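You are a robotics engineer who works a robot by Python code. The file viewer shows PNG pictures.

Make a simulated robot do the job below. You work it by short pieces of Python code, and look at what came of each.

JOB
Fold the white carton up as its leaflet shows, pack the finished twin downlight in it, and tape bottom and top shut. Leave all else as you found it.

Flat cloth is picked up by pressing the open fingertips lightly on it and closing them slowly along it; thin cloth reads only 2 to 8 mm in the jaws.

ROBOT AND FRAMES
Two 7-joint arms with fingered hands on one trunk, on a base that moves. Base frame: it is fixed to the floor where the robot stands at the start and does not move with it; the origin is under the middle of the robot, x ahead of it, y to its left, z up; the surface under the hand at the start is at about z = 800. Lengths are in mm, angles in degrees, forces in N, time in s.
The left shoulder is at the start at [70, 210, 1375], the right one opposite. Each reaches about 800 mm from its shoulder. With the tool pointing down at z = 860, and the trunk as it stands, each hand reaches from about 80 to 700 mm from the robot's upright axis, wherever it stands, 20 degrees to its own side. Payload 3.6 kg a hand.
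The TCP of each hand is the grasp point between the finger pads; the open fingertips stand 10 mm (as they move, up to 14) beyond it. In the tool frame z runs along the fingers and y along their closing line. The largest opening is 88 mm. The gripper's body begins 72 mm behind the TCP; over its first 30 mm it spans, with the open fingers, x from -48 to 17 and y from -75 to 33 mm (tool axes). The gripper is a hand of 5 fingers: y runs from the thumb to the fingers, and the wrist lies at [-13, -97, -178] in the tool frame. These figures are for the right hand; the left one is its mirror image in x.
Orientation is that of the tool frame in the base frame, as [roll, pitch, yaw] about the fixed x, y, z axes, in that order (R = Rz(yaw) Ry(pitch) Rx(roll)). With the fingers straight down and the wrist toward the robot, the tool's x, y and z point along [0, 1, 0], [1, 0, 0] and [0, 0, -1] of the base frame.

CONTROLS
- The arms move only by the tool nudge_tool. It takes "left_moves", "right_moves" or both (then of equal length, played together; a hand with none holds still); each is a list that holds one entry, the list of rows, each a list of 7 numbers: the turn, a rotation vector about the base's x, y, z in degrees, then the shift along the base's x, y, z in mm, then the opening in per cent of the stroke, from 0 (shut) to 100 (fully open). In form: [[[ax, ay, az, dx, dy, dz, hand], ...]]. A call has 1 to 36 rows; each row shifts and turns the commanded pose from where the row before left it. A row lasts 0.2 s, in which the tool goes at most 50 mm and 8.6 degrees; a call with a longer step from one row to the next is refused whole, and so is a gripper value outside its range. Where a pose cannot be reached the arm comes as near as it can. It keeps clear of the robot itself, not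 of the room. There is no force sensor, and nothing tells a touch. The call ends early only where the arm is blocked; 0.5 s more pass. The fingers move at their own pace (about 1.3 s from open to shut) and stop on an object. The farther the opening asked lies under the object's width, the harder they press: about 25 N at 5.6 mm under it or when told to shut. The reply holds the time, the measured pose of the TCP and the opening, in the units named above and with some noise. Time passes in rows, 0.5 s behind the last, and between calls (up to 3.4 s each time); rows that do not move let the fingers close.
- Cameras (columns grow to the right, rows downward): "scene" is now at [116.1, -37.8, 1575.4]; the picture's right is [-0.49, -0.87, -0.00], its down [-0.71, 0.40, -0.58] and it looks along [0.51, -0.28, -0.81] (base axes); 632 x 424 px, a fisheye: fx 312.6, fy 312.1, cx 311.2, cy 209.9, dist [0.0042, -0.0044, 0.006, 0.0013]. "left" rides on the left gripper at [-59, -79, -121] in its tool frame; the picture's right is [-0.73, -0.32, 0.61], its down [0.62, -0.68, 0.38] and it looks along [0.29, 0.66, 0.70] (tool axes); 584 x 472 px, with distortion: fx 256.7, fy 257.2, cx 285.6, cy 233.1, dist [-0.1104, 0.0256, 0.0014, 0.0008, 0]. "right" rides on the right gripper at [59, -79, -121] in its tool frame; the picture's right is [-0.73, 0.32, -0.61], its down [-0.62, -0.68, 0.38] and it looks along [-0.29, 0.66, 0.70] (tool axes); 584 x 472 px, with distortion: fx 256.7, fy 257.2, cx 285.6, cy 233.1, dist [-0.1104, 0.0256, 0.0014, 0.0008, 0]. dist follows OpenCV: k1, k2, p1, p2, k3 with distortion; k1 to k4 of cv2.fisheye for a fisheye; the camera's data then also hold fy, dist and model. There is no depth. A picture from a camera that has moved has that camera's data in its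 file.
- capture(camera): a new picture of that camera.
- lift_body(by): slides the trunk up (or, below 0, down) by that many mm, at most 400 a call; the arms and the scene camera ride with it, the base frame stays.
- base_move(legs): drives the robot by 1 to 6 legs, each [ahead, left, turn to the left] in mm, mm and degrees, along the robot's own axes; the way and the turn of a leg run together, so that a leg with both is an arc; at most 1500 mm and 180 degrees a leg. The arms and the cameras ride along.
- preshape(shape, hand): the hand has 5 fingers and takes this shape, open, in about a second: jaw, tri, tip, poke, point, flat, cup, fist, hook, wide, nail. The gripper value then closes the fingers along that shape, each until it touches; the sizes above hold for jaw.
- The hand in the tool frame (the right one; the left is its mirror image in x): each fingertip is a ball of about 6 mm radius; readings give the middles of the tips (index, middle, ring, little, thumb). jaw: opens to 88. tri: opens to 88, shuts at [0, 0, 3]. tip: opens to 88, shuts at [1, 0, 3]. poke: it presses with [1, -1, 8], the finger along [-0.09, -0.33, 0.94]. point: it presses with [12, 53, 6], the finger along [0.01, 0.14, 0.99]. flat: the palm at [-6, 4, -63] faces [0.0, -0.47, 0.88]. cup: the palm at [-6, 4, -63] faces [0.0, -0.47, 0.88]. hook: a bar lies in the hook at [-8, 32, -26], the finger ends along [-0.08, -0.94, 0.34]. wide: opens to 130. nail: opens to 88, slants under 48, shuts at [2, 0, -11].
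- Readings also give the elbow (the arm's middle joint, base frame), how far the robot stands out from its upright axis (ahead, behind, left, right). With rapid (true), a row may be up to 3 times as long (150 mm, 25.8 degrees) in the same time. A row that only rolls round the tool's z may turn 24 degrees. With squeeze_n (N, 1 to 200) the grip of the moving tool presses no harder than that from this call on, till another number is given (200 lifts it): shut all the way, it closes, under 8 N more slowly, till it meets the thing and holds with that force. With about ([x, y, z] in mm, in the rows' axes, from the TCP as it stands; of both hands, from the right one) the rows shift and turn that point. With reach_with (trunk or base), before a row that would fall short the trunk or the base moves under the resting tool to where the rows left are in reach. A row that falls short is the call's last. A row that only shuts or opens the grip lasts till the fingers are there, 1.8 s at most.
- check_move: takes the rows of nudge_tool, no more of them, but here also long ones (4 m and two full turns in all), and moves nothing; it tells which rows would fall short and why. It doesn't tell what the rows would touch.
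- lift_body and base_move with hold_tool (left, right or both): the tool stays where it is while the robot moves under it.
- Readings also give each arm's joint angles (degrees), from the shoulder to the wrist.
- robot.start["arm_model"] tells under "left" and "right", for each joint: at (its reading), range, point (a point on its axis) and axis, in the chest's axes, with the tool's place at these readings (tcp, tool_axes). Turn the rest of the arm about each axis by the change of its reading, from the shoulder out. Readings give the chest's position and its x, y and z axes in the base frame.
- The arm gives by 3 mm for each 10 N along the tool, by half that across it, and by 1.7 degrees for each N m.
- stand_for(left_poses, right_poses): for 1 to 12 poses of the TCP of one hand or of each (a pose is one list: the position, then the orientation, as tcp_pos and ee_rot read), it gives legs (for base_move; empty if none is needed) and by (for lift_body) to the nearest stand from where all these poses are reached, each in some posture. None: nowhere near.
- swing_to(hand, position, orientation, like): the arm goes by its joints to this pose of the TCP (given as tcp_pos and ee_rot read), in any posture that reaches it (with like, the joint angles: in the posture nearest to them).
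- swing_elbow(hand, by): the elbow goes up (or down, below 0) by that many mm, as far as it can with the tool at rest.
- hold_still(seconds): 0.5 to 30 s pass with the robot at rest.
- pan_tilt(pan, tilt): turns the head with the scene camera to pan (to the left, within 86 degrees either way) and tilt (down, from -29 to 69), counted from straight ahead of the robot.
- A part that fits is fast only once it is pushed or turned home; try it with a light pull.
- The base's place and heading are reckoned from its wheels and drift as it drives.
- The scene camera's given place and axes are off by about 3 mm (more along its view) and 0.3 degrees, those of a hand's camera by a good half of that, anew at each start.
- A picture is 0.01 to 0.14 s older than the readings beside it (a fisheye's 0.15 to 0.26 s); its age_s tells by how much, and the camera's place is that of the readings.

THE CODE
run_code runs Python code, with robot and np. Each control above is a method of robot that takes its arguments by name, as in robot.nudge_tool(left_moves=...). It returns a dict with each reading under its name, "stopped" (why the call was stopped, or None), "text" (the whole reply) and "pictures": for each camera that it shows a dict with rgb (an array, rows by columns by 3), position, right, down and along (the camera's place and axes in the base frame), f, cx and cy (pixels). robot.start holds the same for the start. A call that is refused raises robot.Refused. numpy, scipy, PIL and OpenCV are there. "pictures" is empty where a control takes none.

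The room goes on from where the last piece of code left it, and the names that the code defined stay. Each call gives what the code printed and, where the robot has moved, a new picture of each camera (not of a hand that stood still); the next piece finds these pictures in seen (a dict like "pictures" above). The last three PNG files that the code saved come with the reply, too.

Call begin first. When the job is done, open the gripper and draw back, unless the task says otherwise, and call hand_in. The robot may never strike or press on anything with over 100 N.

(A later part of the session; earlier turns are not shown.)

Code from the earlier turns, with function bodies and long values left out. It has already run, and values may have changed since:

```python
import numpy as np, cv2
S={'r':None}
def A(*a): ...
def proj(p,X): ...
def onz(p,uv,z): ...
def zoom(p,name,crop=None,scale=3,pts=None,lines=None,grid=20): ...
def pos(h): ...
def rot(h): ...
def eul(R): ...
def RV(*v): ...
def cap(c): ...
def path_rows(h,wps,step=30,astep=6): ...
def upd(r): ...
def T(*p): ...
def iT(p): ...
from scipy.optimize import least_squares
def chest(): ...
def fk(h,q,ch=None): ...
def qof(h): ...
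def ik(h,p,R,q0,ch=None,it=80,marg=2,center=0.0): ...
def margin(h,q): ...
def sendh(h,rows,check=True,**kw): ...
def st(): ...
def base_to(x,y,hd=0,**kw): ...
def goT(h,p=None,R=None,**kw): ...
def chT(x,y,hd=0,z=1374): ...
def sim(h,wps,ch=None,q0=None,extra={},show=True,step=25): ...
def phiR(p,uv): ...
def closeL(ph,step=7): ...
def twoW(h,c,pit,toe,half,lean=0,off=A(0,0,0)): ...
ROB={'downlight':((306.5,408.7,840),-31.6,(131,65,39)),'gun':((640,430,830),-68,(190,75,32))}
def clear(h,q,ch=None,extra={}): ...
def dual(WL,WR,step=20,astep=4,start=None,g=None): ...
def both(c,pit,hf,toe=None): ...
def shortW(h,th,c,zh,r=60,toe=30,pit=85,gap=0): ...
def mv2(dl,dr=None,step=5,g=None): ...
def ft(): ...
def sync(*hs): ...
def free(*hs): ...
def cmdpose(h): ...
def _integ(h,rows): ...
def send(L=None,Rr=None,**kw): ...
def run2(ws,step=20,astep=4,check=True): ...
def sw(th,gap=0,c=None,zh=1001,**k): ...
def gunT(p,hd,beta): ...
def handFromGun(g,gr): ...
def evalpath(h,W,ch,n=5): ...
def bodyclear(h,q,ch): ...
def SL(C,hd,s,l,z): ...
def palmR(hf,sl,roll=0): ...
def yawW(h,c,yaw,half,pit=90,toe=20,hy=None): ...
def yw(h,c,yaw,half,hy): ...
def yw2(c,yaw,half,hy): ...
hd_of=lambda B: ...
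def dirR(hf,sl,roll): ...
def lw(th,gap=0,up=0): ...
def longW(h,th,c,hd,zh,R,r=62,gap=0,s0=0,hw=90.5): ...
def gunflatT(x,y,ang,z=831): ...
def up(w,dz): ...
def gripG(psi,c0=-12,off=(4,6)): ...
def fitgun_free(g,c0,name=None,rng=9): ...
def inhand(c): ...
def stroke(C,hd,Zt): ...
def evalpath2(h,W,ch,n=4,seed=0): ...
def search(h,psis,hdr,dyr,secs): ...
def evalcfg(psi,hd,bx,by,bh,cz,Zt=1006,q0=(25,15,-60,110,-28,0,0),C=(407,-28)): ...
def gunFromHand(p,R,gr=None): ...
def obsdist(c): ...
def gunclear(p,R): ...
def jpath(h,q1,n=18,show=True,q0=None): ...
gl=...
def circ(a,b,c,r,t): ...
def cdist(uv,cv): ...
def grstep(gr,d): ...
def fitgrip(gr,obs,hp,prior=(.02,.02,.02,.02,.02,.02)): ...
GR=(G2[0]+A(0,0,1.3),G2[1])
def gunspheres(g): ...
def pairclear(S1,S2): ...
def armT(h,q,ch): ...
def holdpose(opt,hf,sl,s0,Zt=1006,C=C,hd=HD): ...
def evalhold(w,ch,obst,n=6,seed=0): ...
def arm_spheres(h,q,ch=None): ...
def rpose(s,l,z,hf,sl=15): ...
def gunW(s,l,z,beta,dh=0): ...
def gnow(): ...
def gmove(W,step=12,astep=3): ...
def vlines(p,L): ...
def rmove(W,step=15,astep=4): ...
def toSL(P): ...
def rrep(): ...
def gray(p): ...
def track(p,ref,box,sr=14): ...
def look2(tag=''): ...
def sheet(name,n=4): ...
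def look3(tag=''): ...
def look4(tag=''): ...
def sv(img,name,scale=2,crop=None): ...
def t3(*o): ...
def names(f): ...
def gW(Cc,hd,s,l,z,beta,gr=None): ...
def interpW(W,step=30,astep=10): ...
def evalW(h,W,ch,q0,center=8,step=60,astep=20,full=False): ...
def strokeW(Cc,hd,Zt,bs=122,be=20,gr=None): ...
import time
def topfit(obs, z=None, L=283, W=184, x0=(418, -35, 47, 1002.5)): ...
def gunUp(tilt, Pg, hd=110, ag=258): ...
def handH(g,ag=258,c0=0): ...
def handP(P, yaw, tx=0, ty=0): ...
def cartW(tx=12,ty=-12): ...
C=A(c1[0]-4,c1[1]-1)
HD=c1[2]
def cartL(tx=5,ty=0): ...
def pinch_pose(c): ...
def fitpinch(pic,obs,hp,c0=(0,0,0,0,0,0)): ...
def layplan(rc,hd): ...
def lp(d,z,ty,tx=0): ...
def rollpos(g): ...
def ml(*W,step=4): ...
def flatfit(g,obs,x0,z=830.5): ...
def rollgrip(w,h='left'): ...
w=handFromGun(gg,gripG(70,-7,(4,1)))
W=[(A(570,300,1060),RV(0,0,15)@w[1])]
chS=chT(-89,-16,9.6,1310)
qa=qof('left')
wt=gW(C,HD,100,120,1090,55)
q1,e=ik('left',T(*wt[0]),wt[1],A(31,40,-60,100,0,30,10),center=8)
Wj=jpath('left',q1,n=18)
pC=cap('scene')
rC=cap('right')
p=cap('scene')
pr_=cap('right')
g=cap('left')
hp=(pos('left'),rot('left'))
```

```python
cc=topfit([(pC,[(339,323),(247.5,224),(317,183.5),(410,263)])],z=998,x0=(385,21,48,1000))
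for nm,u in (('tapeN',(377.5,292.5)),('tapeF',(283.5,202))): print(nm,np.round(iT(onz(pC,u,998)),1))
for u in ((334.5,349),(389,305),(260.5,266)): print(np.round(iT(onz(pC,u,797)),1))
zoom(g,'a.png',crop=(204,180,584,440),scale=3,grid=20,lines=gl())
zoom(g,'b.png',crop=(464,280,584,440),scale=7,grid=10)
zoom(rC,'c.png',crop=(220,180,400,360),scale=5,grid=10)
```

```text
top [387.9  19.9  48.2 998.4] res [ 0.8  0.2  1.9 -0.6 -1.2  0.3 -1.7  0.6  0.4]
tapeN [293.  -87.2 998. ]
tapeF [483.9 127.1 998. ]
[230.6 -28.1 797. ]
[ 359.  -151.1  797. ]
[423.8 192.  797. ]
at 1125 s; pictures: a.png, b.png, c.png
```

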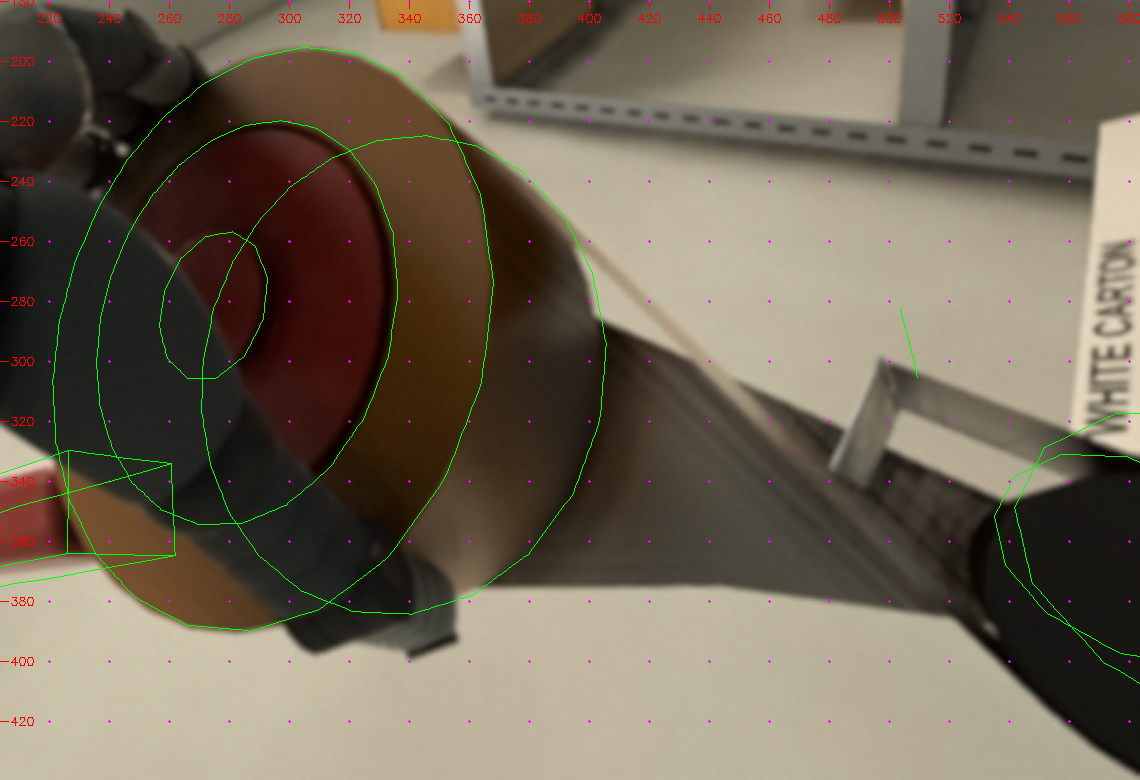

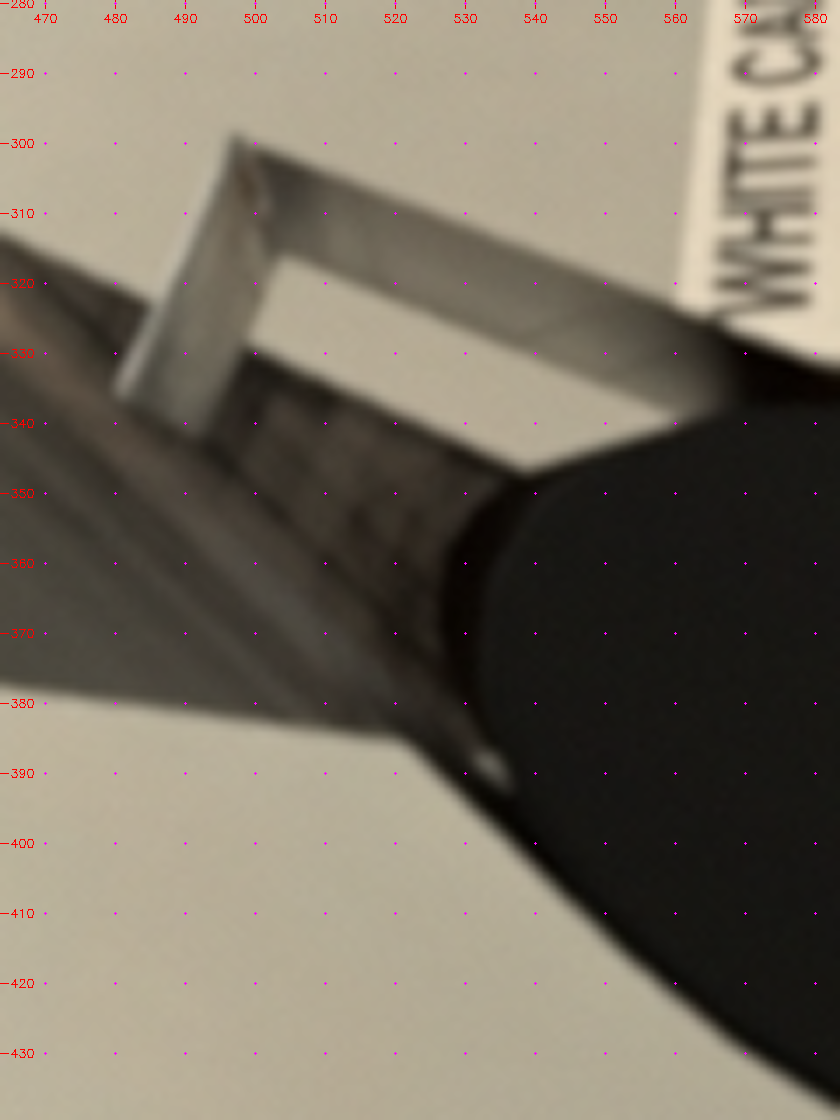

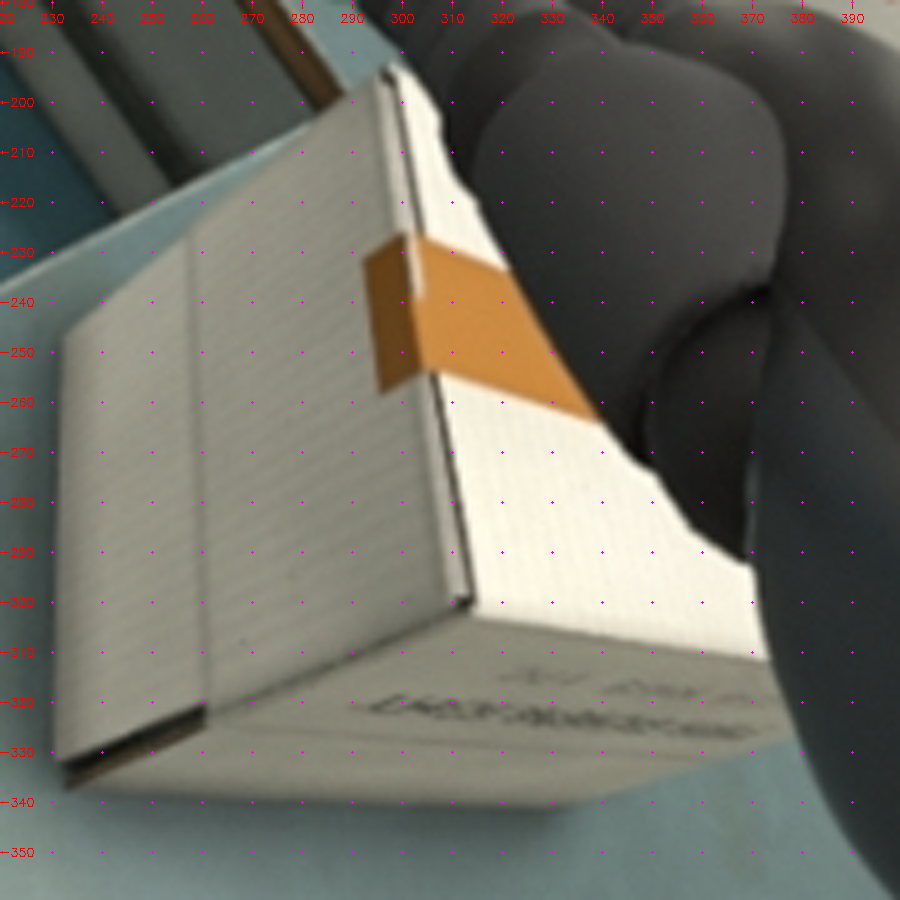

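```python
def ringp(a,b,c,r,n=180):
    t=np.linspace(0,2*np.pi,n); return np.c_[a+r*np.cos(t),b+r*np.sin(t),np.full(n,c)]
def grd(gr,d):
    # move the gun in the hand: rotation d[:3] about roll centre (gun axes), shift d[3:]
    o,R=gr; Rd=RV(*d[:3]); c0=A(106.7,59.6,0)
    return Rd.T@(o-c0-d[3:])+c0, Rd.T@R
def gunB(gr,hp):
    o,R=gr; Rg=hp[1]@R.T; return hp[0]-Rg@o,Rg
def segd(u,P):
    a=P[:-1];b=P[1:];t=np.clip(((u-a)*(b-a)).sum(1)/np.maximum(((b-a)**2).sum(1),1e-9),0,1)
    return np.min(np.linalg.norm(a+t[:,None]*(b-a)-u,axis=1))
def fitG(gr,obs,hp,pw=0.05):
    def f(d):
        o,Rg=gunB(grd(gr,d),hp); r=[]
        for pic,cv,us,wt in obs:
            P=np.array(proj(pic,o+cv@Rg.T))[:,:2]
            r+=[wt*segd(np.array(u,float),P) for u in us]
        return np.r_[r,d*pw]
    s=least_squares(f,np.zeros(6)+1e-2,loss='soft_l1',diff_step=None); print('d',np.round(s.x,2),'res',np.round(s.fun[:-6],1)); return grd(gr,s.x)
obs=[(g,ringp(106.7,59.6,-24,38),[(292,221.5),(320,230),(332,260),(332,290),(324,320),(310,338),(268,230)],1),
(g,ringp(106.7,59.6,-24,54),[(303,197),(335,204),(358,232),(366,270),(362,305),(280,390),(250,381),(230,352),(280,203)],1),
(g,ringp(106.7,59.6,24,54),[(380,241),(396,262),(401,285)],1),
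(g,ringp(0,0,-25,12),[(532,370),(534,359),(540,350),(552,344),(566,339),(580,337),(537,390),(548,408),(570,428)],0.5),
(g,ringp(0,0,25,12),[(526.5,367),(529,356)],0.5)]
GRold=GR; GR=fitG(GR,obs,hp); print(GR)
zoom(g,'a.png',crop=(204,180,584,440),scale=3,grid=20,lines=gl(GR))
zoom(p,'b.png',crop=(120,40,340,260),scale=5,grid=10,lines=gl(GR))
```

```text
d [-0.44  0.35  2.54  1.59  0.49  0.74] res [0.7 1.4 1.3 1.4 0.8 0.  0.3 0.5 1.1 1.1 0.2 0.8 0.5 1.1 1.3 0.3 0.2 1.  1.  0.1 0.4 0.4 0.8 0.5 0.2 0.4 0.2 0.1 0.5 0.4]
(array([102.15,  61.15, -12.02]), array([[ 0.94,  0.34,  0.07],
       [-0.34,  0.94, -0.01],
       [-0.07, -0.02,  1.  ]]))
at 1125 s; pictures: a.png, b.png
```

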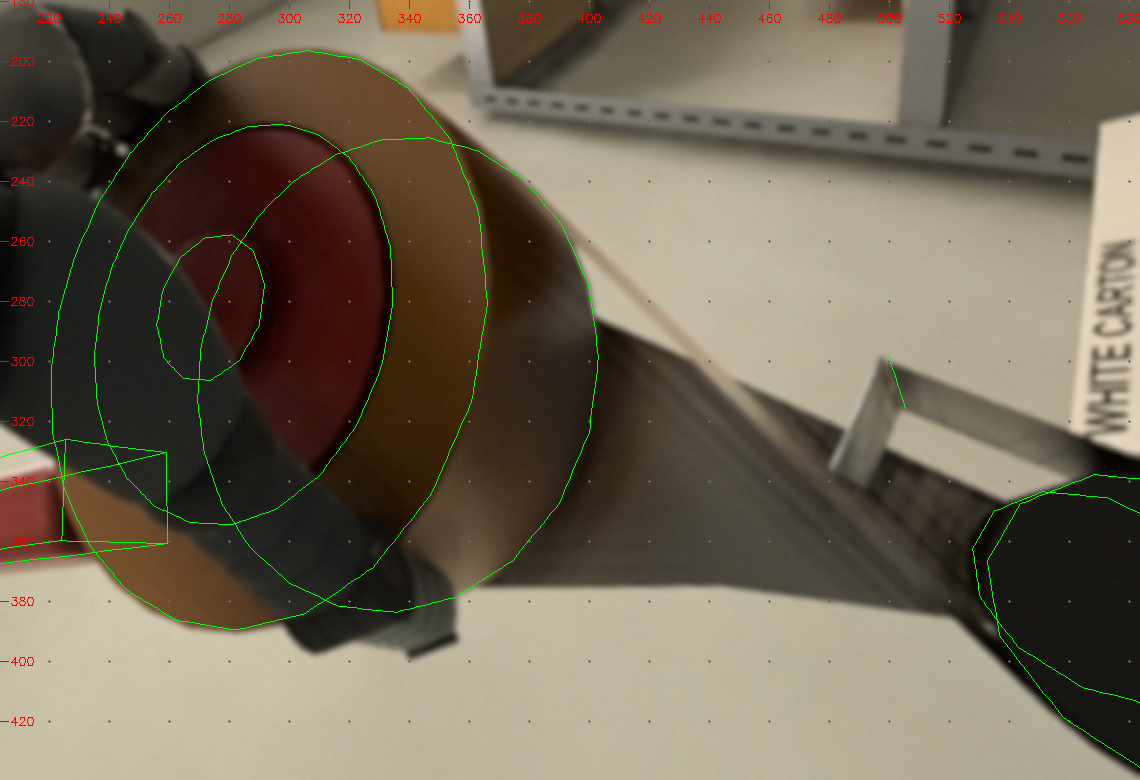

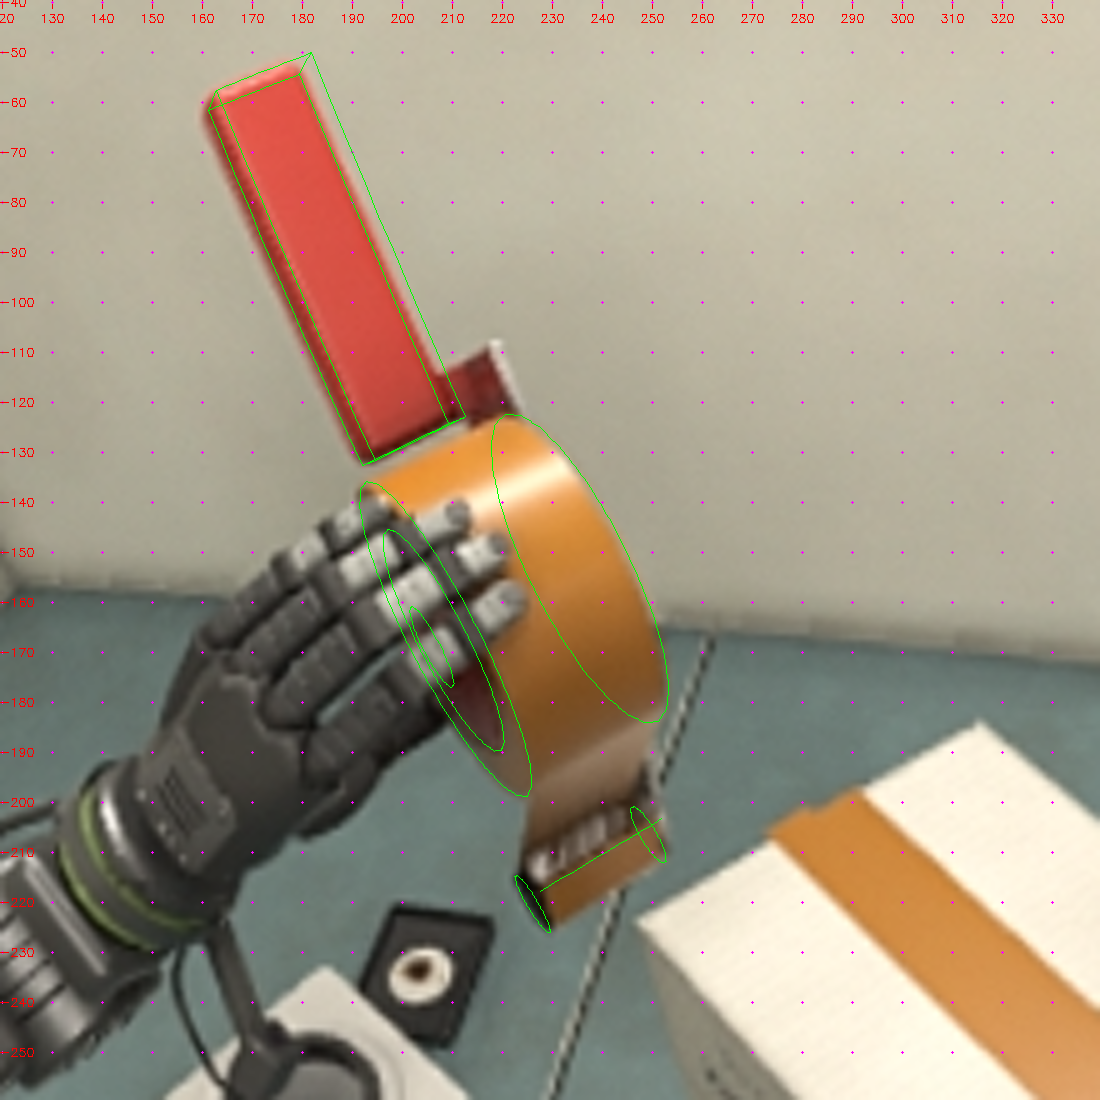

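```python
C=A(384,18.5);HD=48.2;ROB['carton']=((C[0],C[1],902),HD,(142,92.5,101))
def gG(s,l,z,b,dh=0): return gunT(SL(C,HD,s,l,z),HD+dh,b)
for cz in (1311,1260):
    ch=chT(-87,-27,10.4,cz); print('chest',cz)
    RW=[(iT(pos('right'))+A(0,0,cz-1311),rot('right')),rpose(70,5,1100,115,14),rpose(70,5,1000,115,14)]
    rr=evalW('right',RW,ch,qof('right'),center=0,full=True); qr=rr[-1][0]; print('R',np.round(qr),[round(k[2]) for k in rr],np.round(iT(fk('right',qr,ch)[2][3])))
    SR=armT('right',qr,ch); SR0=armT('right',rr[0][0],ch)
    q=qof('left')
    for s,z,b in ((100,1090,55),(0,1060,65),(-130,1050,95),(-180,1030,115),(-175,925,120),(-155,925,120),(-155,1000,120),(-141,1014,90),(-60,1014,70),(-155,925,135),(-155,925,150)):
        w=gunW(s,0,z,b); q,e=ik('left',T(*w[0]),w[1],q,ch,center=0)
        print(s,z,b,np.round(q).astype(int),round(e,1),'m',round(margin('left',q)),'body',round(bodyclear('left',q,ch)),'gun-R',round(pairclear(gunspheres(gG(s,0,z,b)),SR)),round(pairclear(gunspheres(gG(s,0,z,b)),SR0)),'L-R',round(pairclear(armT('left',q,ch)[3:],SR)),clear('left',q,ch)[0])
```

```text
chest 1311
R [ 69.  27. -90.  57. 134. -65. -95.] [5, 9, 13, 15, 16, 16, 14, 15, 16] [ 300. -284. 1209.]
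100 1090 55 [ 42  38 -54  92  13  43   9] 0.0 m 38 body 230 gun-R 51 285 L-R 134 (87, 'carton', 'cam')
0 1060 65 [ 32  36 -57 109   6  31  -6] 0.0 m 35 body 176 gun-R 23 168 L-R 123 (58, 'carton', 'cam')
-130 1050 95 [ 36  29 -79 125 -16   2 -23] 0.0 m 19 body 82 gun-R 38 5 L-R 98 (47, 'carton', 'cam')
-180 1030 115 [ 43  19 -97 124 -24 -16 -32] 0.0 m 20 body 34 gun-R -47 -6 L-R 95 (50, 'carton', 'cam')
-175 925 120 [ 26  20 -91 106 -38   1 -37] 0.0 m 38 body 28 gun-R 21 50 L-R 195 (38, 'carton', 'cam')
-155 925 120 [ 27  22 -89 106 -37   3 -36] 0.0 m 38 body 39 gun-R 21 42 L-R 198 (23, 'carton', 'cam')
-155 1000 120 [ 43  22 -99 120 -32 -11 -28] 0.0 m 24 body 49 gun-R -39 10 L-R 133 (23, 'carton', 'cam')
-141 1014 90 [ 25  27 -73 120 -27  10 -16] 0.0 m 24 body 65 gun-R 53 1 L-R 113 (22, 'carton', 'cam')
-60 1014 70 [ 21  30 -55 110 -12  29  -6] 0.0 m 34 body 122 gun-R 46 97 L-R 130 (22, 'carton', 'cam')
-155 925 135 [  40   17 -107  106  -52  -13  -24] 0.0 m 38 body 34 gun-R 76 82 L-R 221 (24, 'carton', 'cam')
-155 925 150 [  50   10 -121  104  -43  -28  -32] 0.0 m 26 body 20 gun-R 147 126 L-R 222 (24, 'carton', 'cam')
chest 1260
R [ 73.  31. -89.  64. 133. -66. -88.] [5, 8, 11, 13, 13, 13, 11, 13, 15] [ 304. -302. 1182.]
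100 1090 55 [ 46  40 -53  97  14  36  13] 0.0 m 45 body 238 gun-R 51 299 L-R 134 (87, 'carton', 'cam')
0 1060 65 [ 37  38 -55 114   8  24  -2] 0.0 m 30 body 185 gun-R 23 181 L-R 123 (58, 'carton', 'cam')
-130 1050 95 [ 44  28 -80 131 -13  -6 -18] 0.0 m 13 body 93 gun-R 38 31 L-R 94 (47, 'carton', 'cam')
-180 1030 115 [ 53  17 -98 131 -19 -24 -29] 0.0 m 13 body 34 gun-R -29 -9 L-R 68 (50, 'carton', 'cam')
-175 925 120 [ 37  20 -98 116 -34 -10 -32] 0.0 m 28 body 33 gun-R -8 18 L-R 166 (38, 'carton', 'cam')
-155 925 120 [ 38  22 -96 116 -34  -7 -31] 0.0 m 28 body 49 gun-R -6 13 L-R 171 (23, 'carton', 'cam')
-155 1000 120 [  53   21 -101  127  -25  -20  -27] 0.0 m 17 body 49 gun-R -40 -12 L-R 110 (23, 'carton', 'cam')
-141 1014 90 [ 34  27 -76 127 -23   1 -11] 0.0 m 17 body 78 gun-R 48 12 L-R 104 (22, 'carton', 'cam')
-60 1014 70 [ 26  32 -55 118 -11  21  -1] 0.0 m 26 body 130 gun-R 46 106 L-R 130 (22, 'carton', 'cam')
-155 925 135 [  53   15 -114  115  -42  -24  -23] 0.0 m 29 body 34 gun-R 43 42 L-R 197 (24, 'carton', 'cam')
-155 925 150 [  61    7 -125  113  -34  -36  -32] 0.0 m 22 body 20 gun-R 113 82 L-R 215 (24, 'carton', 'cam')
at 1125 s; pictures: none, as the robot has not moved
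```

```python
ST=[(-130,1050,95),(-180,1030,110),(-175,925,122),(-155,925,122),(-155,970,120),(-155,1000,112),(-141,1014,90),(-60,1014,70),(60,1014,50),(141,1014,30),(155,990,25),(155,920,25),(155,920,55)]
def evalStand(bx,by,bh,cz,s0=70,hf=115,show=False,qr0=(69,27,-90,57,134,-65,-95),ST=ST,Zt=1002.5):
    ch=chT(bx,by,bh,cz); w=rpose(s0,5,Zt-2.5,hf,14)
    qr,e=ik('right',T(*w[0]),w[1],A(*qr0),ch,center=3)
    if e>0.5: return None
    SR=armT('right',qr,ch); mr=margin('right',qr); cr=[k for k in clear('right',qr,ch) if k[2] in('fore','upper','cam') or k[1]!='carton'][0][0]
    q=A(36,29,-79,125,-16,2,-23); M=[];B=[];Gc=[];LR=[]
    for s,z,b in ST:
        z=z+Zt-1002.5
        w=gunW(s,0,z,b); q,e=ik('left',T(*w[0]),w[1],q,ch,center=4,it=40)
        if e>0.5: return None
        M.append(margin('left',q));B.append(bodyclear('left',q,ch))
        if s<-100: Gc.append(pairclear(gunspheres(gG(s,0,z,b)),SR)); LR.append(pairclear(armT('left',q,ch)[3:],SR))
        if show: print(s,z,b,np.round(q).astype(int),round(M[-1]),round(B[-1]),round(Gc[-1]))
    if show: print('R',np.round(qr))
    return round(min(M)),round(min(B)),round(min(Gc)),round(min(LR)),round(mr),cr
res=[]
t0=time.time()
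for bx in (-150,-120,-90):
  for by in (-80,-40,-10):
    for bh in (-10,0,10):
      for cz in (1240,1300):
        for s0,hf in ((70,115),(40,100)):
          r=evalStand(bx,by,bh,cz,s0,hf)
          if r: res.append((min(r[0]*3,r[1]+15,r[2],r[4]*4),r,(bx,by,bh,cz,s0,hf)))
res.sort(key=lambda k:-k[0])
for k in res[:12]: print(k)
print(time.time()-t0)
```

```text
(15, (5, 43, 15, 106, 31, 185), (-90, -80, 10, 1240, 40, 100))
(12, (4, 18, 12, 104, 25, 185), (-90, -40, 0, 1300, 40, 100))
(9, (3, 61, 10, 102, 21, 185), (-120, -80, 0, 1240, 40, 100))
(-2, (3, 31, -2, 90, 24, 185), (-90, -40, 0, 1240, 40, 100))
(-2, (9, 36, -2, 83, 29, 185), (-90, -40, 10, 1240, 40, 100))
(-2, (8, 20, -2, 90, 23, 185), (-90, -10, 0, 1300, 40, 100))
(-4, (4, 11, -4, 89, 19, 185), (-90, -40, -10, 1300, 40, 100))
(-6, (4, 66, -6, 82, 25, 185), (-120, -40, 10, 1240, 40, 100))
(-7, (7, 59, -7, 82, 19, 185), (-120, -40, 0, 1240, 40, 100))
(-11, (5, 43, -11, 76, 11, 173), (-90, -80, 10, 1240, 70, 115))
(-11, (13, 31, -11, 66, 27, 185), (-90, -10, 10, 1240, 40, 100))
(-14, (6, 3, -14, 77, 17, 185), (-90, -10, -10, 1300, 40, 100))
33.60595345497131
at 1125 s; pictures: none, as the robot has not moved
```

```python
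ST2=[(-175,925,122),(-155,975,120),(-155,1000,110),(-141,1014,90),(20,1014,55),(155,990,25),(155,920,25)]
res=[];t0=time.time()
for bx in (-100,-60):
  for by in (-150,-100,-50):
    for bh in (0,12,24):
      for cz in (1200,1260):
        for s0,hf in ((0,85),(-20,100)):
          r=evalStand(bx,by,bh,cz,s0,hf,ST=ST2)
          if r: res.append((min(r[0]*3,r[1]+15,r[2],r[4]*4),r,(bx,by,bh,cz,s0,hf)))
res.sort(key=lambda k:-k[0])
for k in res[:10]: print(k)
print(time.time()-t0)
evalStand(*res[0][2],show=True)
```

```text
(30, (10, 38, 32, 120, 26, 185), (-100, -50, 0, 1260, -20, 100))
(18, (6, 59, 32, 120, 33, 176), (-100, -100, 12, 1200, -20, 100))
(18, (12, 9, 18, 120, 34, 184), (-60, -50, 12, 1260, -20, 100))
(12, (4, 41, 32, 120, 29, 185), (-100, -100, 0, 1260, -20, 100))
(12, (4, 19, 32, 120, 36, 162), (-60, -100, 12, 1260, -20, 100))
(12, (4, 1, 32, 120, 32, 185), (-60, -50, 0, 1260, -20, 100))
(9, (11, 48, 9, 120, 30, 185), (-100, -50, 12, 1200, -20, 100))
(6, (2, 41, 32, 120, 24, 185), (-100, -50, 0, 1200, -20, 100))
(-3, (4, 41, -3, 94, 47, 185), (-100, -100, 0, 1260, 0, 85))
(-3, (6, 59, -3, 94, 31, 170), (-100, -100, 12, 1200, 0, 85))
22.74549436569214
-130 1050.0 95 [ 34  42 -68 138 -13  -5 -20] 6 94 35
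-180 1030.0 110 [ 42  33 -86 138 -18 -21 -32] 6 48 45
-175 925.0 122 [ 29  32 -89 122 -32 -11 -40] 22 38 39
-155 925.0 122 [ 29  35 -87 122 -31  -8 -40] 22 51 56
-155 970.0 120 [ 37  36 -89 130 -24 -14 -38] 14 56 45
-155 1000.0 112 [ 37  37 -84 134 -20 -13 -34] 10 63 37
-141 1014.0 90 [ 23  39 -63 134 -15   2 -22] 10 83 32
-60 1014.0 70 [ 15  44 -42 124   0  23 -10] 20 147 32
60 1014.0 50 [ 21  47 -35 101  14  42   8] 39 229 32
141 1014.0 30 [ 29  43 -36  77  21  52  27] 29 240 32
155 990.0 25 [ 31  40 -37  67  20  56  31] 25 229 32
155 920.0 25 [ 32  32 -38  49  15  69  32] 12 200 32
155 920.0 55 [ 30  38 -39  63   3  69  13] 12 219 32
R [ 65.  36. -80.  88. 115. -55. -66.]
at 1125 s; pictures: none, as the robot has not moved
```

```python
w=(A(400,-340,1160),RV(0,0,-5)@rot('right')); sim('right',[w]); goT('right',*w)
print(clear('right',qof('right'),chT(-100,-50,0,1280))[:2])
base_to(-100,-50,0); upd(robot.lift_body(by=float(1280-chest()[0][2]))); upd(robot.pan_tilt(pan=3,tilt=50)); st()
pC=cap('scene'); zoom(pC,'a.png',crop=(190,140,420,350),scale=4.5,grid=10)
```

```text
[ 400 -340 1160] q [ -31  116    8   84  162  -79 -111] err 3.8 m 2 elb [ 165 -466 1418] clr (154, 'carton', 'tip')
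[(70, 'post', 'hand'), (82, 'shelf', 'hand')]
left T [ 378.2   81.  1179.9] z [ 0.65 -0.76  0.07] y [-0.5  -0.35  0.79] open 102.3 wide q [ 30  59 -48 107  20  51   4] elbT [  73.  413. 1138.]
right T [ 318.9 -447.4 1128.3] z [-0.01  0.13 -0.99] y [-0.11  0.99  0.13] open 0.1 flat q [ -32  115   10   84  160  -81 -109] elbT [  65. -533. 1380.]
baseT [-103.69  -46.59] hd 0.1 chest z 1282.0 t 1132.4
at 1132 s; pictures: scene, right, left, a.png
```

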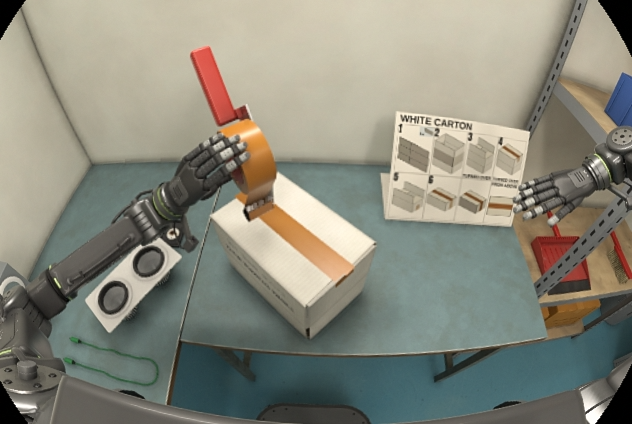

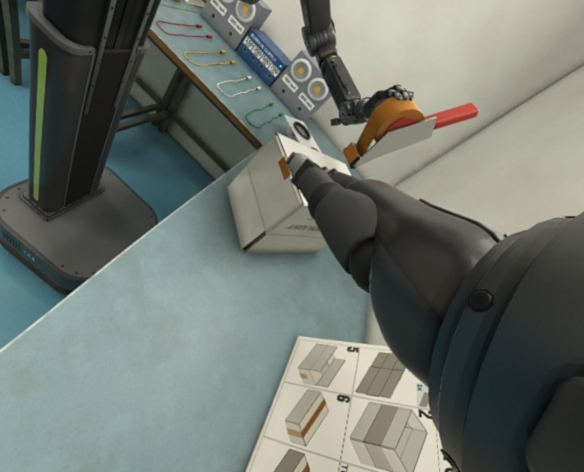

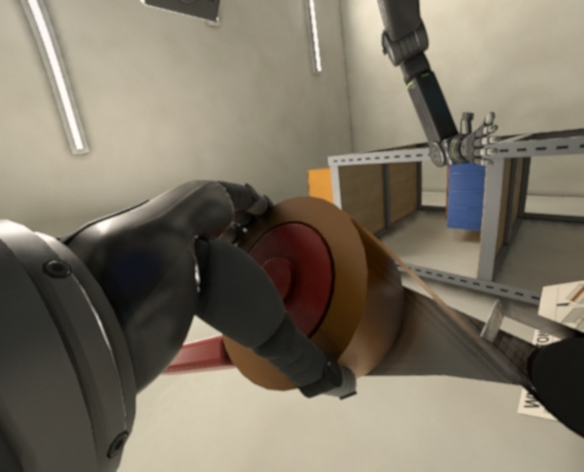

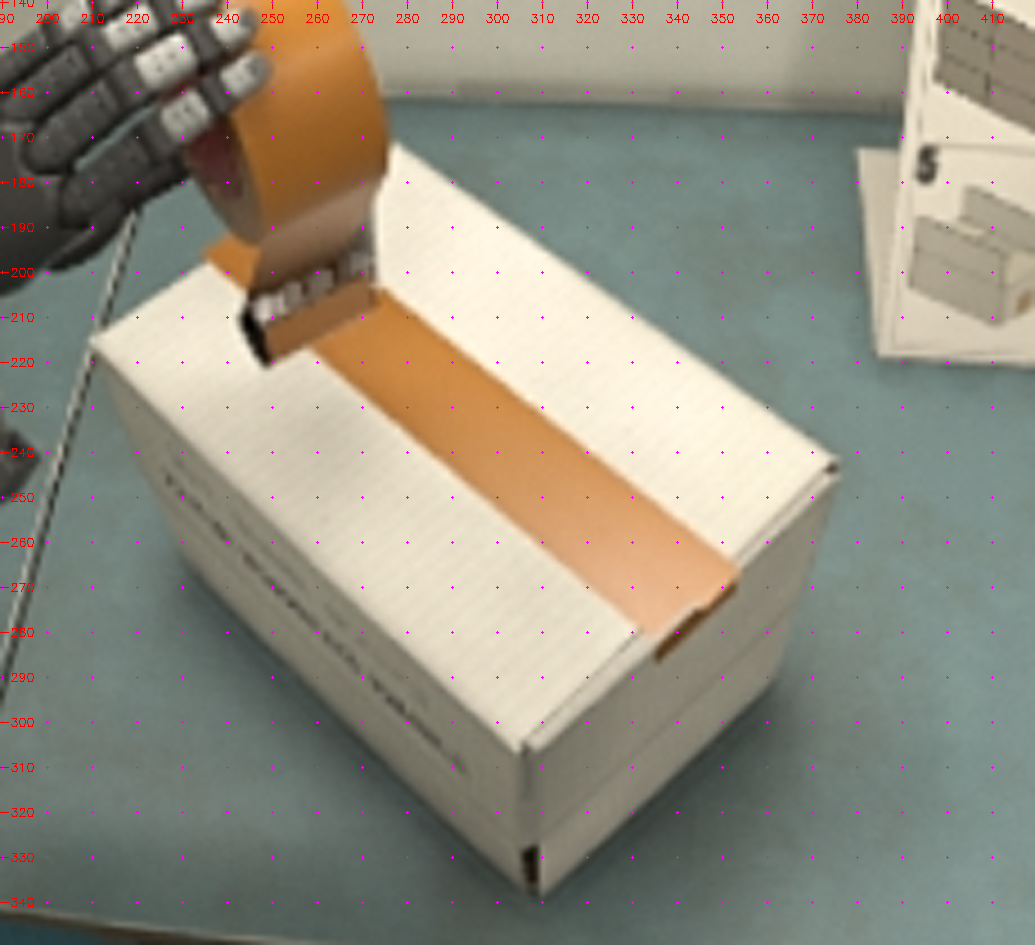

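```python
cc=topfit([(pC,[(306.5,308),(209,216),(277,171),(376.5,243)])],z=998,x0=(385,21,48,1000))
C=A(cc[0]-4,cc[1]-1.5);HD=cc[2];ROB['carton']=((C[0],C[1],902),HD,(142,92.5,101))
for u in ((308.5,339),(362,291)): print(np.round(toSL(iT(onz(pC,u,797))-A(4,1.5,0)),1))
ST3=[(20,0,1050,60),(-110,0,1040,82),(-180,0,1030,98),(-182,0,990,112),(-178,0,925,122)]
q=qof('left');SR=armT('right',qof('right'),None)
for s,l,z,b in ST3:
    w=gunW(s,l,z,b); q,e=ik('left',T(*w[0]),w[1],q); print(np.round(q),round(e,1),round(margin('left',q)),round(bodyclear('left',q,chest())),round(pairclear(gunspheres(gG(s,l,z,b)),SR)),gunclear(T(*w[0]),w[1]))
gmove([(s,l,z,b,0) for s,l,z,b in ST3[:2]],step=20,astep=4)
```

```text
top [387.1  18.5  48.5 998.4] res [ 0.4  0.6  1.7 -0.4 -0.7  0.3 -1.4 -0.1  0.4]
[[-138.5   87.6  797. ]]
[[-147.2  -88.3  797. ]]
[ 25.  52. -45. 113.  22.  35. -11.] 0.0 31 215 330 (17, 'carton', 'roller')
[ 22.  42. -57. 131.   6.   9. -32.] 0.0 13 107 192 (7, 'carton', 'roller')
[ 25.  32. -73. 135.  -6.  -9. -43.] 0.0 9 48 143 (17, 'carton', 'roller')
[ 27.  31. -81. 129. -13. -12. -51.] 0.0 15 38 125 (10, 'carton', 'roller')
[ 22.  29. -84. 118. -20.  -7. -56.] 0.0 26 26 140 (6, 'carton', 'roller')
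{'s': -111.0, 'l': 1.0, 'z': 1038.4, 'beta': 81.5, 'open': 102.3} [ 20  42 -56 132   3   9 -30]
at 1135 s; pictures: scene, left
```

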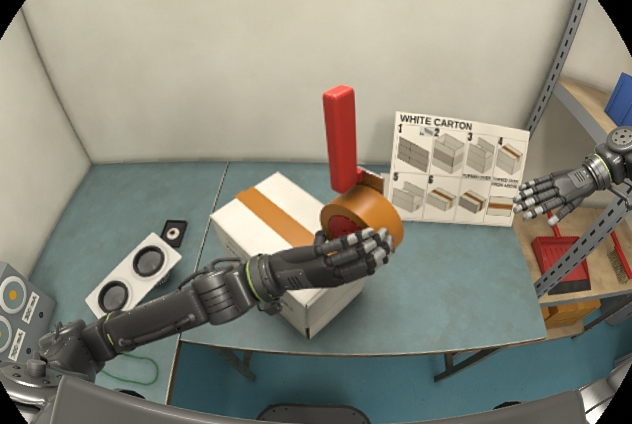

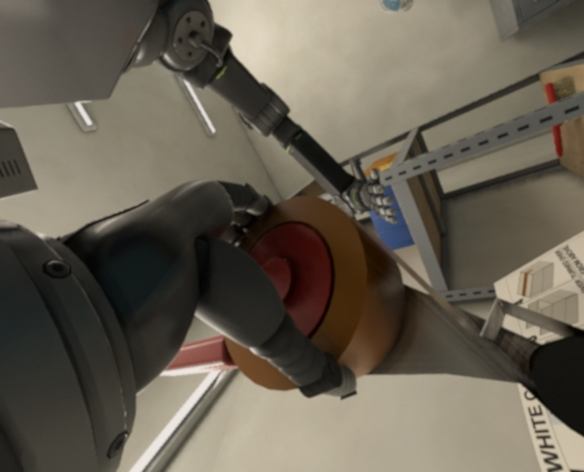

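```python
gmove([(-180,0,1032,97,-1),(-184,0,990,110,-2),(-178,0,930,122,-2.5)],step=15,astep=4)
w=rpose(-20,-20,1070,100,14)
q1,e=ik('right',T(*w[0]),w[1],A(65,36,-80,88,115,-55,-66),center=3); print(np.round(q1),e)
qa=qof('right'); GS=gunspheres(gG(-178,0,930,122,-2.5)); SLf=armT('left',qof('left'),None)[3:]
for t in np.linspace(0,1,7):
    q=qa+(q1-qa)*t; SR=armT('right',q,None); print(np.round(iT(fk('right',q)[0])),clear('right',q)[:1],round(pairclear(GS,SR)),round(pairclear(SLf,SR)))
```

```text
{'s': -176.6, 'l': 0.1, 'z': 930.8, 'beta': 122.4, 'open': 102.3} [ 26  32 -87 120 -21  -6 -52]
[ 67.  38. -74.  88. 116. -62. -64.] 2.118147949716426e-08
[ 317. -448. 1130.] [(72, 'post', 'hand')] 132 257
[ 290. -489. 1094.] [(32, 'post', 'hand')] 132 257
[ 286. -473. 1041.] [(42, 'post', 'hand')] 132 257
[ 310. -408.  998.] [(77, 'post', 'hand')] 126 236
[ 348. -308.  984.] [(83, 'carton', 'tip')] 98 201
[ 379. -196. 1000.] [(35, 'carton', 'tip')] 80 186
[ 391.  -93. 1032.] [(54, 'carton', 'fing')] 52 184
at 1140 s; pictures: scene, left
```

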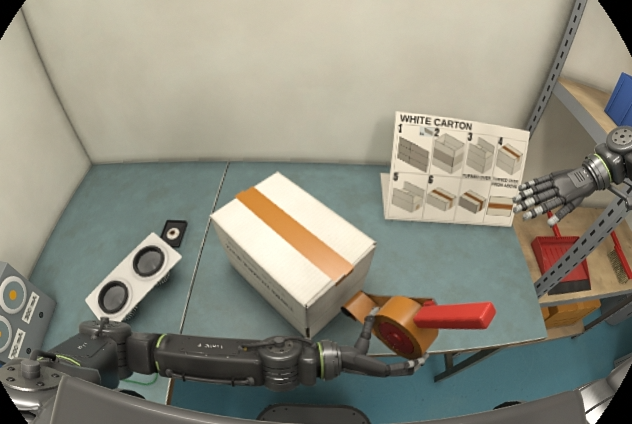

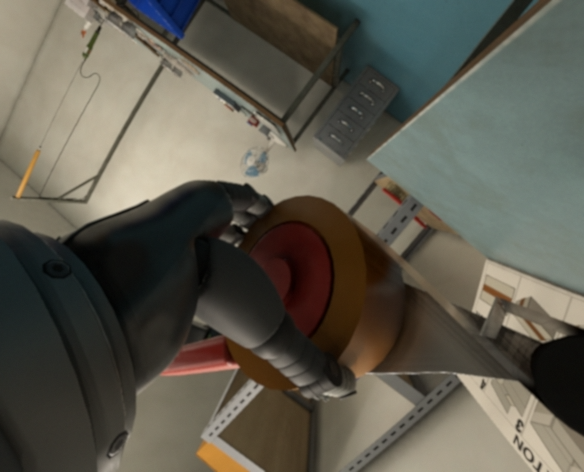

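```python
W=[rpose(-60,-200,1110,100,14),rpose(-20,-10,1060,100,14)]
sim('right',W)
rmove([(-60,-200,1110,100,14)]); st()
rmove([(-20,0,1040,100,14)]); st()
SR=armT('right',qof('right'),None)
for s,z,b in ((-155,930,122),(-155,975,120),(-155,1000,110),(-141,1014,90),(-155,930,140)): print(round(pairclear(gunspheres(gG(s,0,z,b)),SR[:8])),round(pairclear(gunspheres(gG(s,0,z,b)),SR[8:])))
```

```text
[ 499 -242 1072] q [-64 142  42  77 162 -55 -96] err 67.7 m 2 elb [ 205 -432 1373] clr (87, 'post', 'hand')
[ 384  -86 1022] q [-64 145  42 107 162 -25 -86] err 63.6 m 2 elb [ 214 -417 1377] clr (68, 'carton', 'tip')
Traceback (most recent call last):
  File "code256", line 3, in <module>
    rmove([(-60,-200,1110,100,14)]); st()
    ~~~~~^^^^^^^^^^^^^^^^^^^^^^^^^^
  File "code186", line 2, in rmove
    Wp=[rpose(*w) for w in W];sendh('right',path_rows('right',[(T(*w[0]),w[1]) for w in Wp],step=step,astep=astep));rrep()
                              ~~~~~^^^^^^^^^^^^^^^^^^^^^^^^^^^^^^^^^^^^^^^^^^^^^^^^^^^^^^^^^^^^^^^^^^^^^^^^^^^^^^^^
RuntimeError: NOT MOVED right hand would fall short: row 11, 12, 13, 14, 15, 16, 17, 18, 19 (row 11: joint 1, 5 at its end (1 is at the shoulder); short by 8.0 mm and 0.0 degrees; another posture of the arm reaches the last pose; with reach_with the robot looks for a place from which the rows are in reach)
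at 1140 s; pictures: scene
```

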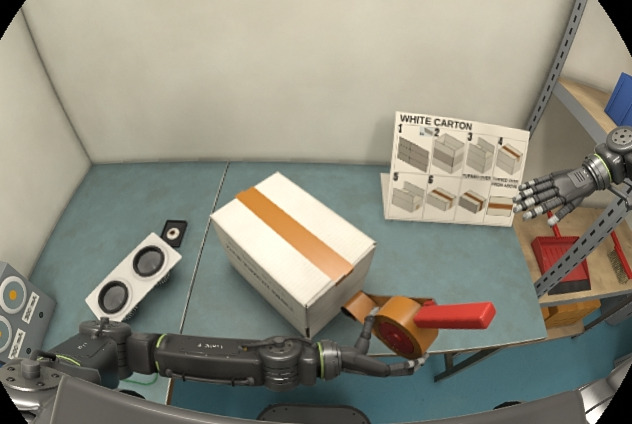

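```python
R_=palmR(95,-5,0)
w=(A(345,-370,1130),R_); sim('right',[w]); goT('right',*w); st()
upd(robot.swing_elbow(hand='right',by=-130)); st()
print(clear('right',qof('right'))[:2])
sim('right',[rpose(-60,-200,1110,100,14),rpose(-20,-10,1060,100,14)])
```

```text
[ 345 -370 1130] q [ -64  104   52   87  162  -79 -100] err 27.6 m 2 elb [  66 -549 1309] clr (78, 'post', 'hand')
Traceback (most recent call last):
  File "code257", line 2, in <module>
    w=(A(345,-370,1130),R_); sim('right',[w]); goT('right',*w); st()
                                               ~~~^^^^^^^^^^^^
RuntimeError: NOT MOVED right hand would fall short: row 2, 3, 4 (row 2: joint 5, 6 at its end (1 is at the shoulder); short by 16.0 mm and 5.0 degrees; no clear posture reaches the last pose from here; it does with the base 100.0 mm ahead and 0.0 to the left; it does with the tool turned by [-15.0, 2.0, 0.0] degrees about the base axes; with reach_with the robot looks for a place from which the rows are in reach)
at 1140 s; pictures: scene
```

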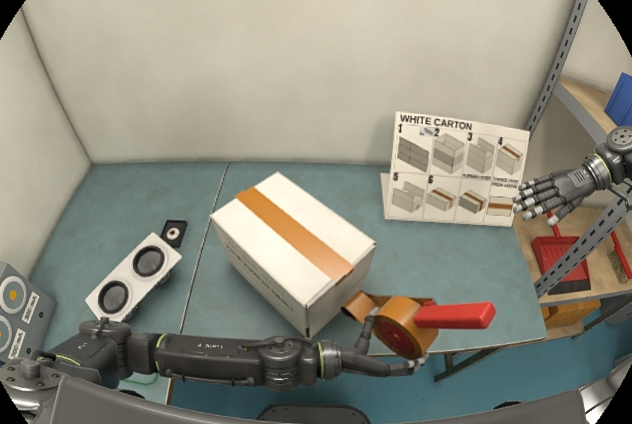

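```python
w=(A(370,-400,1140),palmR(62,20,0)); sim('right',[w]); goT('right',*w); st()
upd(robot.swing_elbow(hand='right',by=-130)); st()
print(clear('right',qof('right'))[:2])
sim('right',[rpose(-60,-200,1110,80,14),rpose(-20,-10,1060,100,14)])
```

```text
[ 370 -400 1140] q [-22 117   4  97 162 -49 -80] err 0.0 m 2 elb [  49 -530 1400] clr (77, 'post', 'hand')
left T [ 183.4 -183.4  984.4] z [ 0.69 -0.72  0.06] y [-0.69 -0.69 -0.21] open 102.3 wide q [ 27  32 -87 120 -21  -6 -52] elbT [  94.  301. 1032.]
right T [ 369.3 -399.4 1140. ] z [ 0.07  0.12 -0.99] y [0.47 0.87 0.14] open 0.1 flat q [-25 107  17  99 145 -53 -67] elbT [  33. -546. 1354.]
baseT [-103.69  -46.59] hd 0.1 chest z 1280.7 t 1142.0
left T [ 183.8 -183.4  984.5] z [ 0.69 -0.72  0.06] y [-0.69 -0.69 -0.21] open 102.2 wide q [ 27  32 -87 121 -19  -7 -55] elbT [  95.  304. 1034.]
right T [ 369.  -399.8 1140.1] z [ 0.07  0.12 -0.99] y [0.46 0.87 0.14] open 0.1 flat q [-59  98  60  99 130 -61 -56] elbT [  33. -558. 1300.]
baseT [-103.69  -46.59] hd 0.1 chest z 1276.8 t 1143.5
[(127, 'post', 'hand'), (138, 'shelf', 'hand')]
[ 471 -239 1072] q [-64 134  43  86 162 -42 -82] err 30.4 m 2 elb [ 184 -463 1358] clr (131, 'carton', 'tip')
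[ 384  -86 1022] q [-64 145  43 106 162 -26 -86] err 53.4 m 2 elb [ 215 -417 1373] clr (66, 'carton', 'tip')
at 1144 s; pictures: scene, right
```

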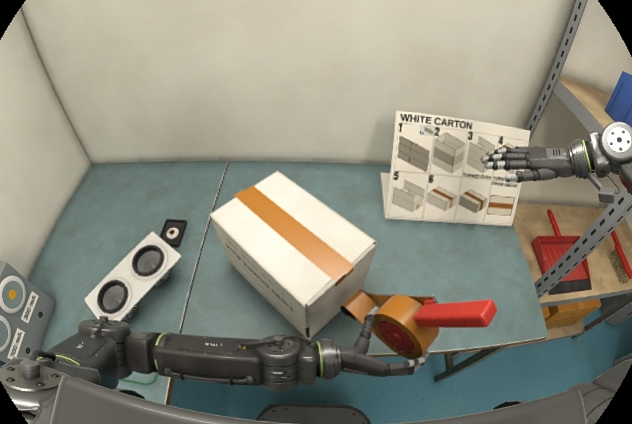

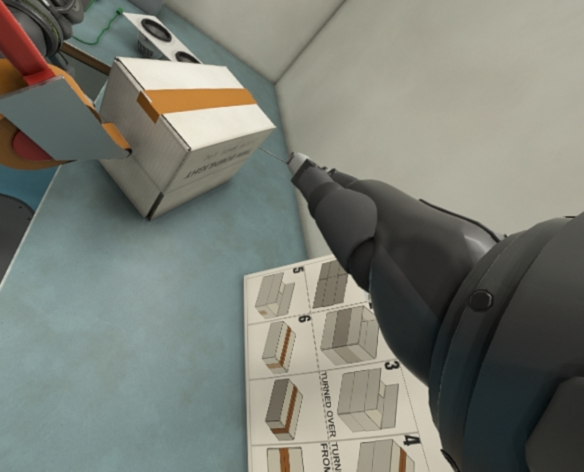

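```python
qa=qof('right')
w=(A(400,-340,1150),palmR(62,20,0))
for seed in ((121,82,-120,99,130,-61,-56),(80,65,-80,95,120,-55,-45)):
    q1,e=ik('right',T(*w[0]),w[1],A(*seed)); print(np.round(q1),e)
    for t in np.linspace(0,1,7):
        q=qa+(q1-qa)*t; SR=armT('right',q,None); print('  ',np.round(iT(fk('right',q)[0])),clear('right',q)[:1],round(pairclear(GS,SR)))
```

```text
[ 120.   73. -120.   99.  131.  -54.  -50.] 3.830154415248405e-07
   [ 367. -398. 1140.] [(127, 'post', 'hand')] 129
   [ 357. -428. 1139.] [(101, 'post', 'hand')] 129
   [ 355. -429. 1128.] [(93, 'post', 'hand')] 129
   [ 365. -402. 1118.] [(105, 'post', 'hand')] 129
   [ 380. -363. 1119.] [(134, 'post', 'fore')] 127
   [ 392. -335. 1131.] [(156, 'post', 'fore')] 125
   [ 400. -340. 1150.] [(166, 'post', 'fore')] 129
[ 86.  74. -78.  99. 119. -62. -43.] 2.766705879551438e-07
   [ 367. -398. 1140.] [(127, 'post', 'hand')] 129
   [ 358. -429. 1142.] [(104, 'post', 'hand')] 129
   [ 353. -439. 1136.] [(93, 'post', 'hand')] 129
   [ 358. -427. 1128.] [(97, 'post', 'hand')] 129
   [ 371. -399. 1126.] [(115, 'post', 'hand')] 128
   [ 387. -365. 1134.] [(143, 'post', 'fore')] 124
   [ 400. -340. 1150.] [(165, 'post', 'fore')] 123
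at 1144 s; pictures: none, as the robot has not moved
```

```python
upd(robot.swing_to(hand='right',position=[float(v) for v in T(*w[0])],orientation=[float(v) for v in eul(w[1])],like=[float(v) for v in q1])); st()
sim('right',[rpose(-40,-150,1100,85,14),rpose(-20,0,1035,100,14)])
rmove([(-40,-150,1100,85,14),(-20,0,1035,100,14)]); st()
SR=armT('right',qof('right'),None)
for s,z,b in ((-155,930,122),(-155,975,120),(-155,1000,110),(-141,1014,90),(-155,930,140)): print(round(pairclear(gunspheres(gG(s,0,z,b)),SR[:8])),round(pairclear(gunspheres(gG(s,0,z,b)),SR[8:])))
```

```text
left T [ 184.  -183.2  984.1] z [ 0.69 -0.72  0.06] y [-0.69 -0.69 -0.21] open 102.2 wide q [ 26  32 -86 120 -18  -6 -56] elbT [  90.  302. 1034.]
right T [ 399.9 -340.4 1150.7] z [ 0.07  0.12 -0.99] y [0.46 0.87 0.14] open 0.1 flat q [ 80  74 -72 100 117 -63 -42] elbT [  80. -547. 1273.]
baseT [-103.69  -46.59] hd 0.1 chest z 1283.8 t 1147.6
[ 454 -193 1062] q [ 72  46 -74  80 122 -62 -65] err 0.0 m 19 elb [ 192 -459 1218] clr (99, 'carton', 'tip')
[376 -79 997] q [ 66  37 -80  89 116 -56 -65] err 0.0 m 20 elb [ 210 -420 1182] clr (19, 'carton', 'fing')
Rtips [[-37.3, 7.6, 1038.9], [-17.9, 2.7, 1034.8], [-9.4, -14.5, 1035.9], [-7.1, -43.0, 1040.9], [-80.6, -7.5, 1047.3]] [ 68  38 -82  90 117 -55 -65] armclr 48
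left T [ 185.3 -183.5  984.4] z [ 0.69 -0.72  0.06] y [-0.69 -0.69 -0.21] open 102.1 wide q [ 26  32 -87 121 -18  -7 -56] elbT [  91.  301. 1032.]
right T [375.  -78.1 996.8] z [-0.04  0.24 -0.97] y [-0.17  0.95  0.24] open 0.1 flat q [ 68  38 -82  90 117 -55 -65] elbT [ 210. -421. 1180.]
baseT [-103.69  -46.59] hd 0.1 chest z 1278.7 t 1152.8
63 82
54 56
96 37
114 23
73 111
at 1153 s; pictures: scene, right
```

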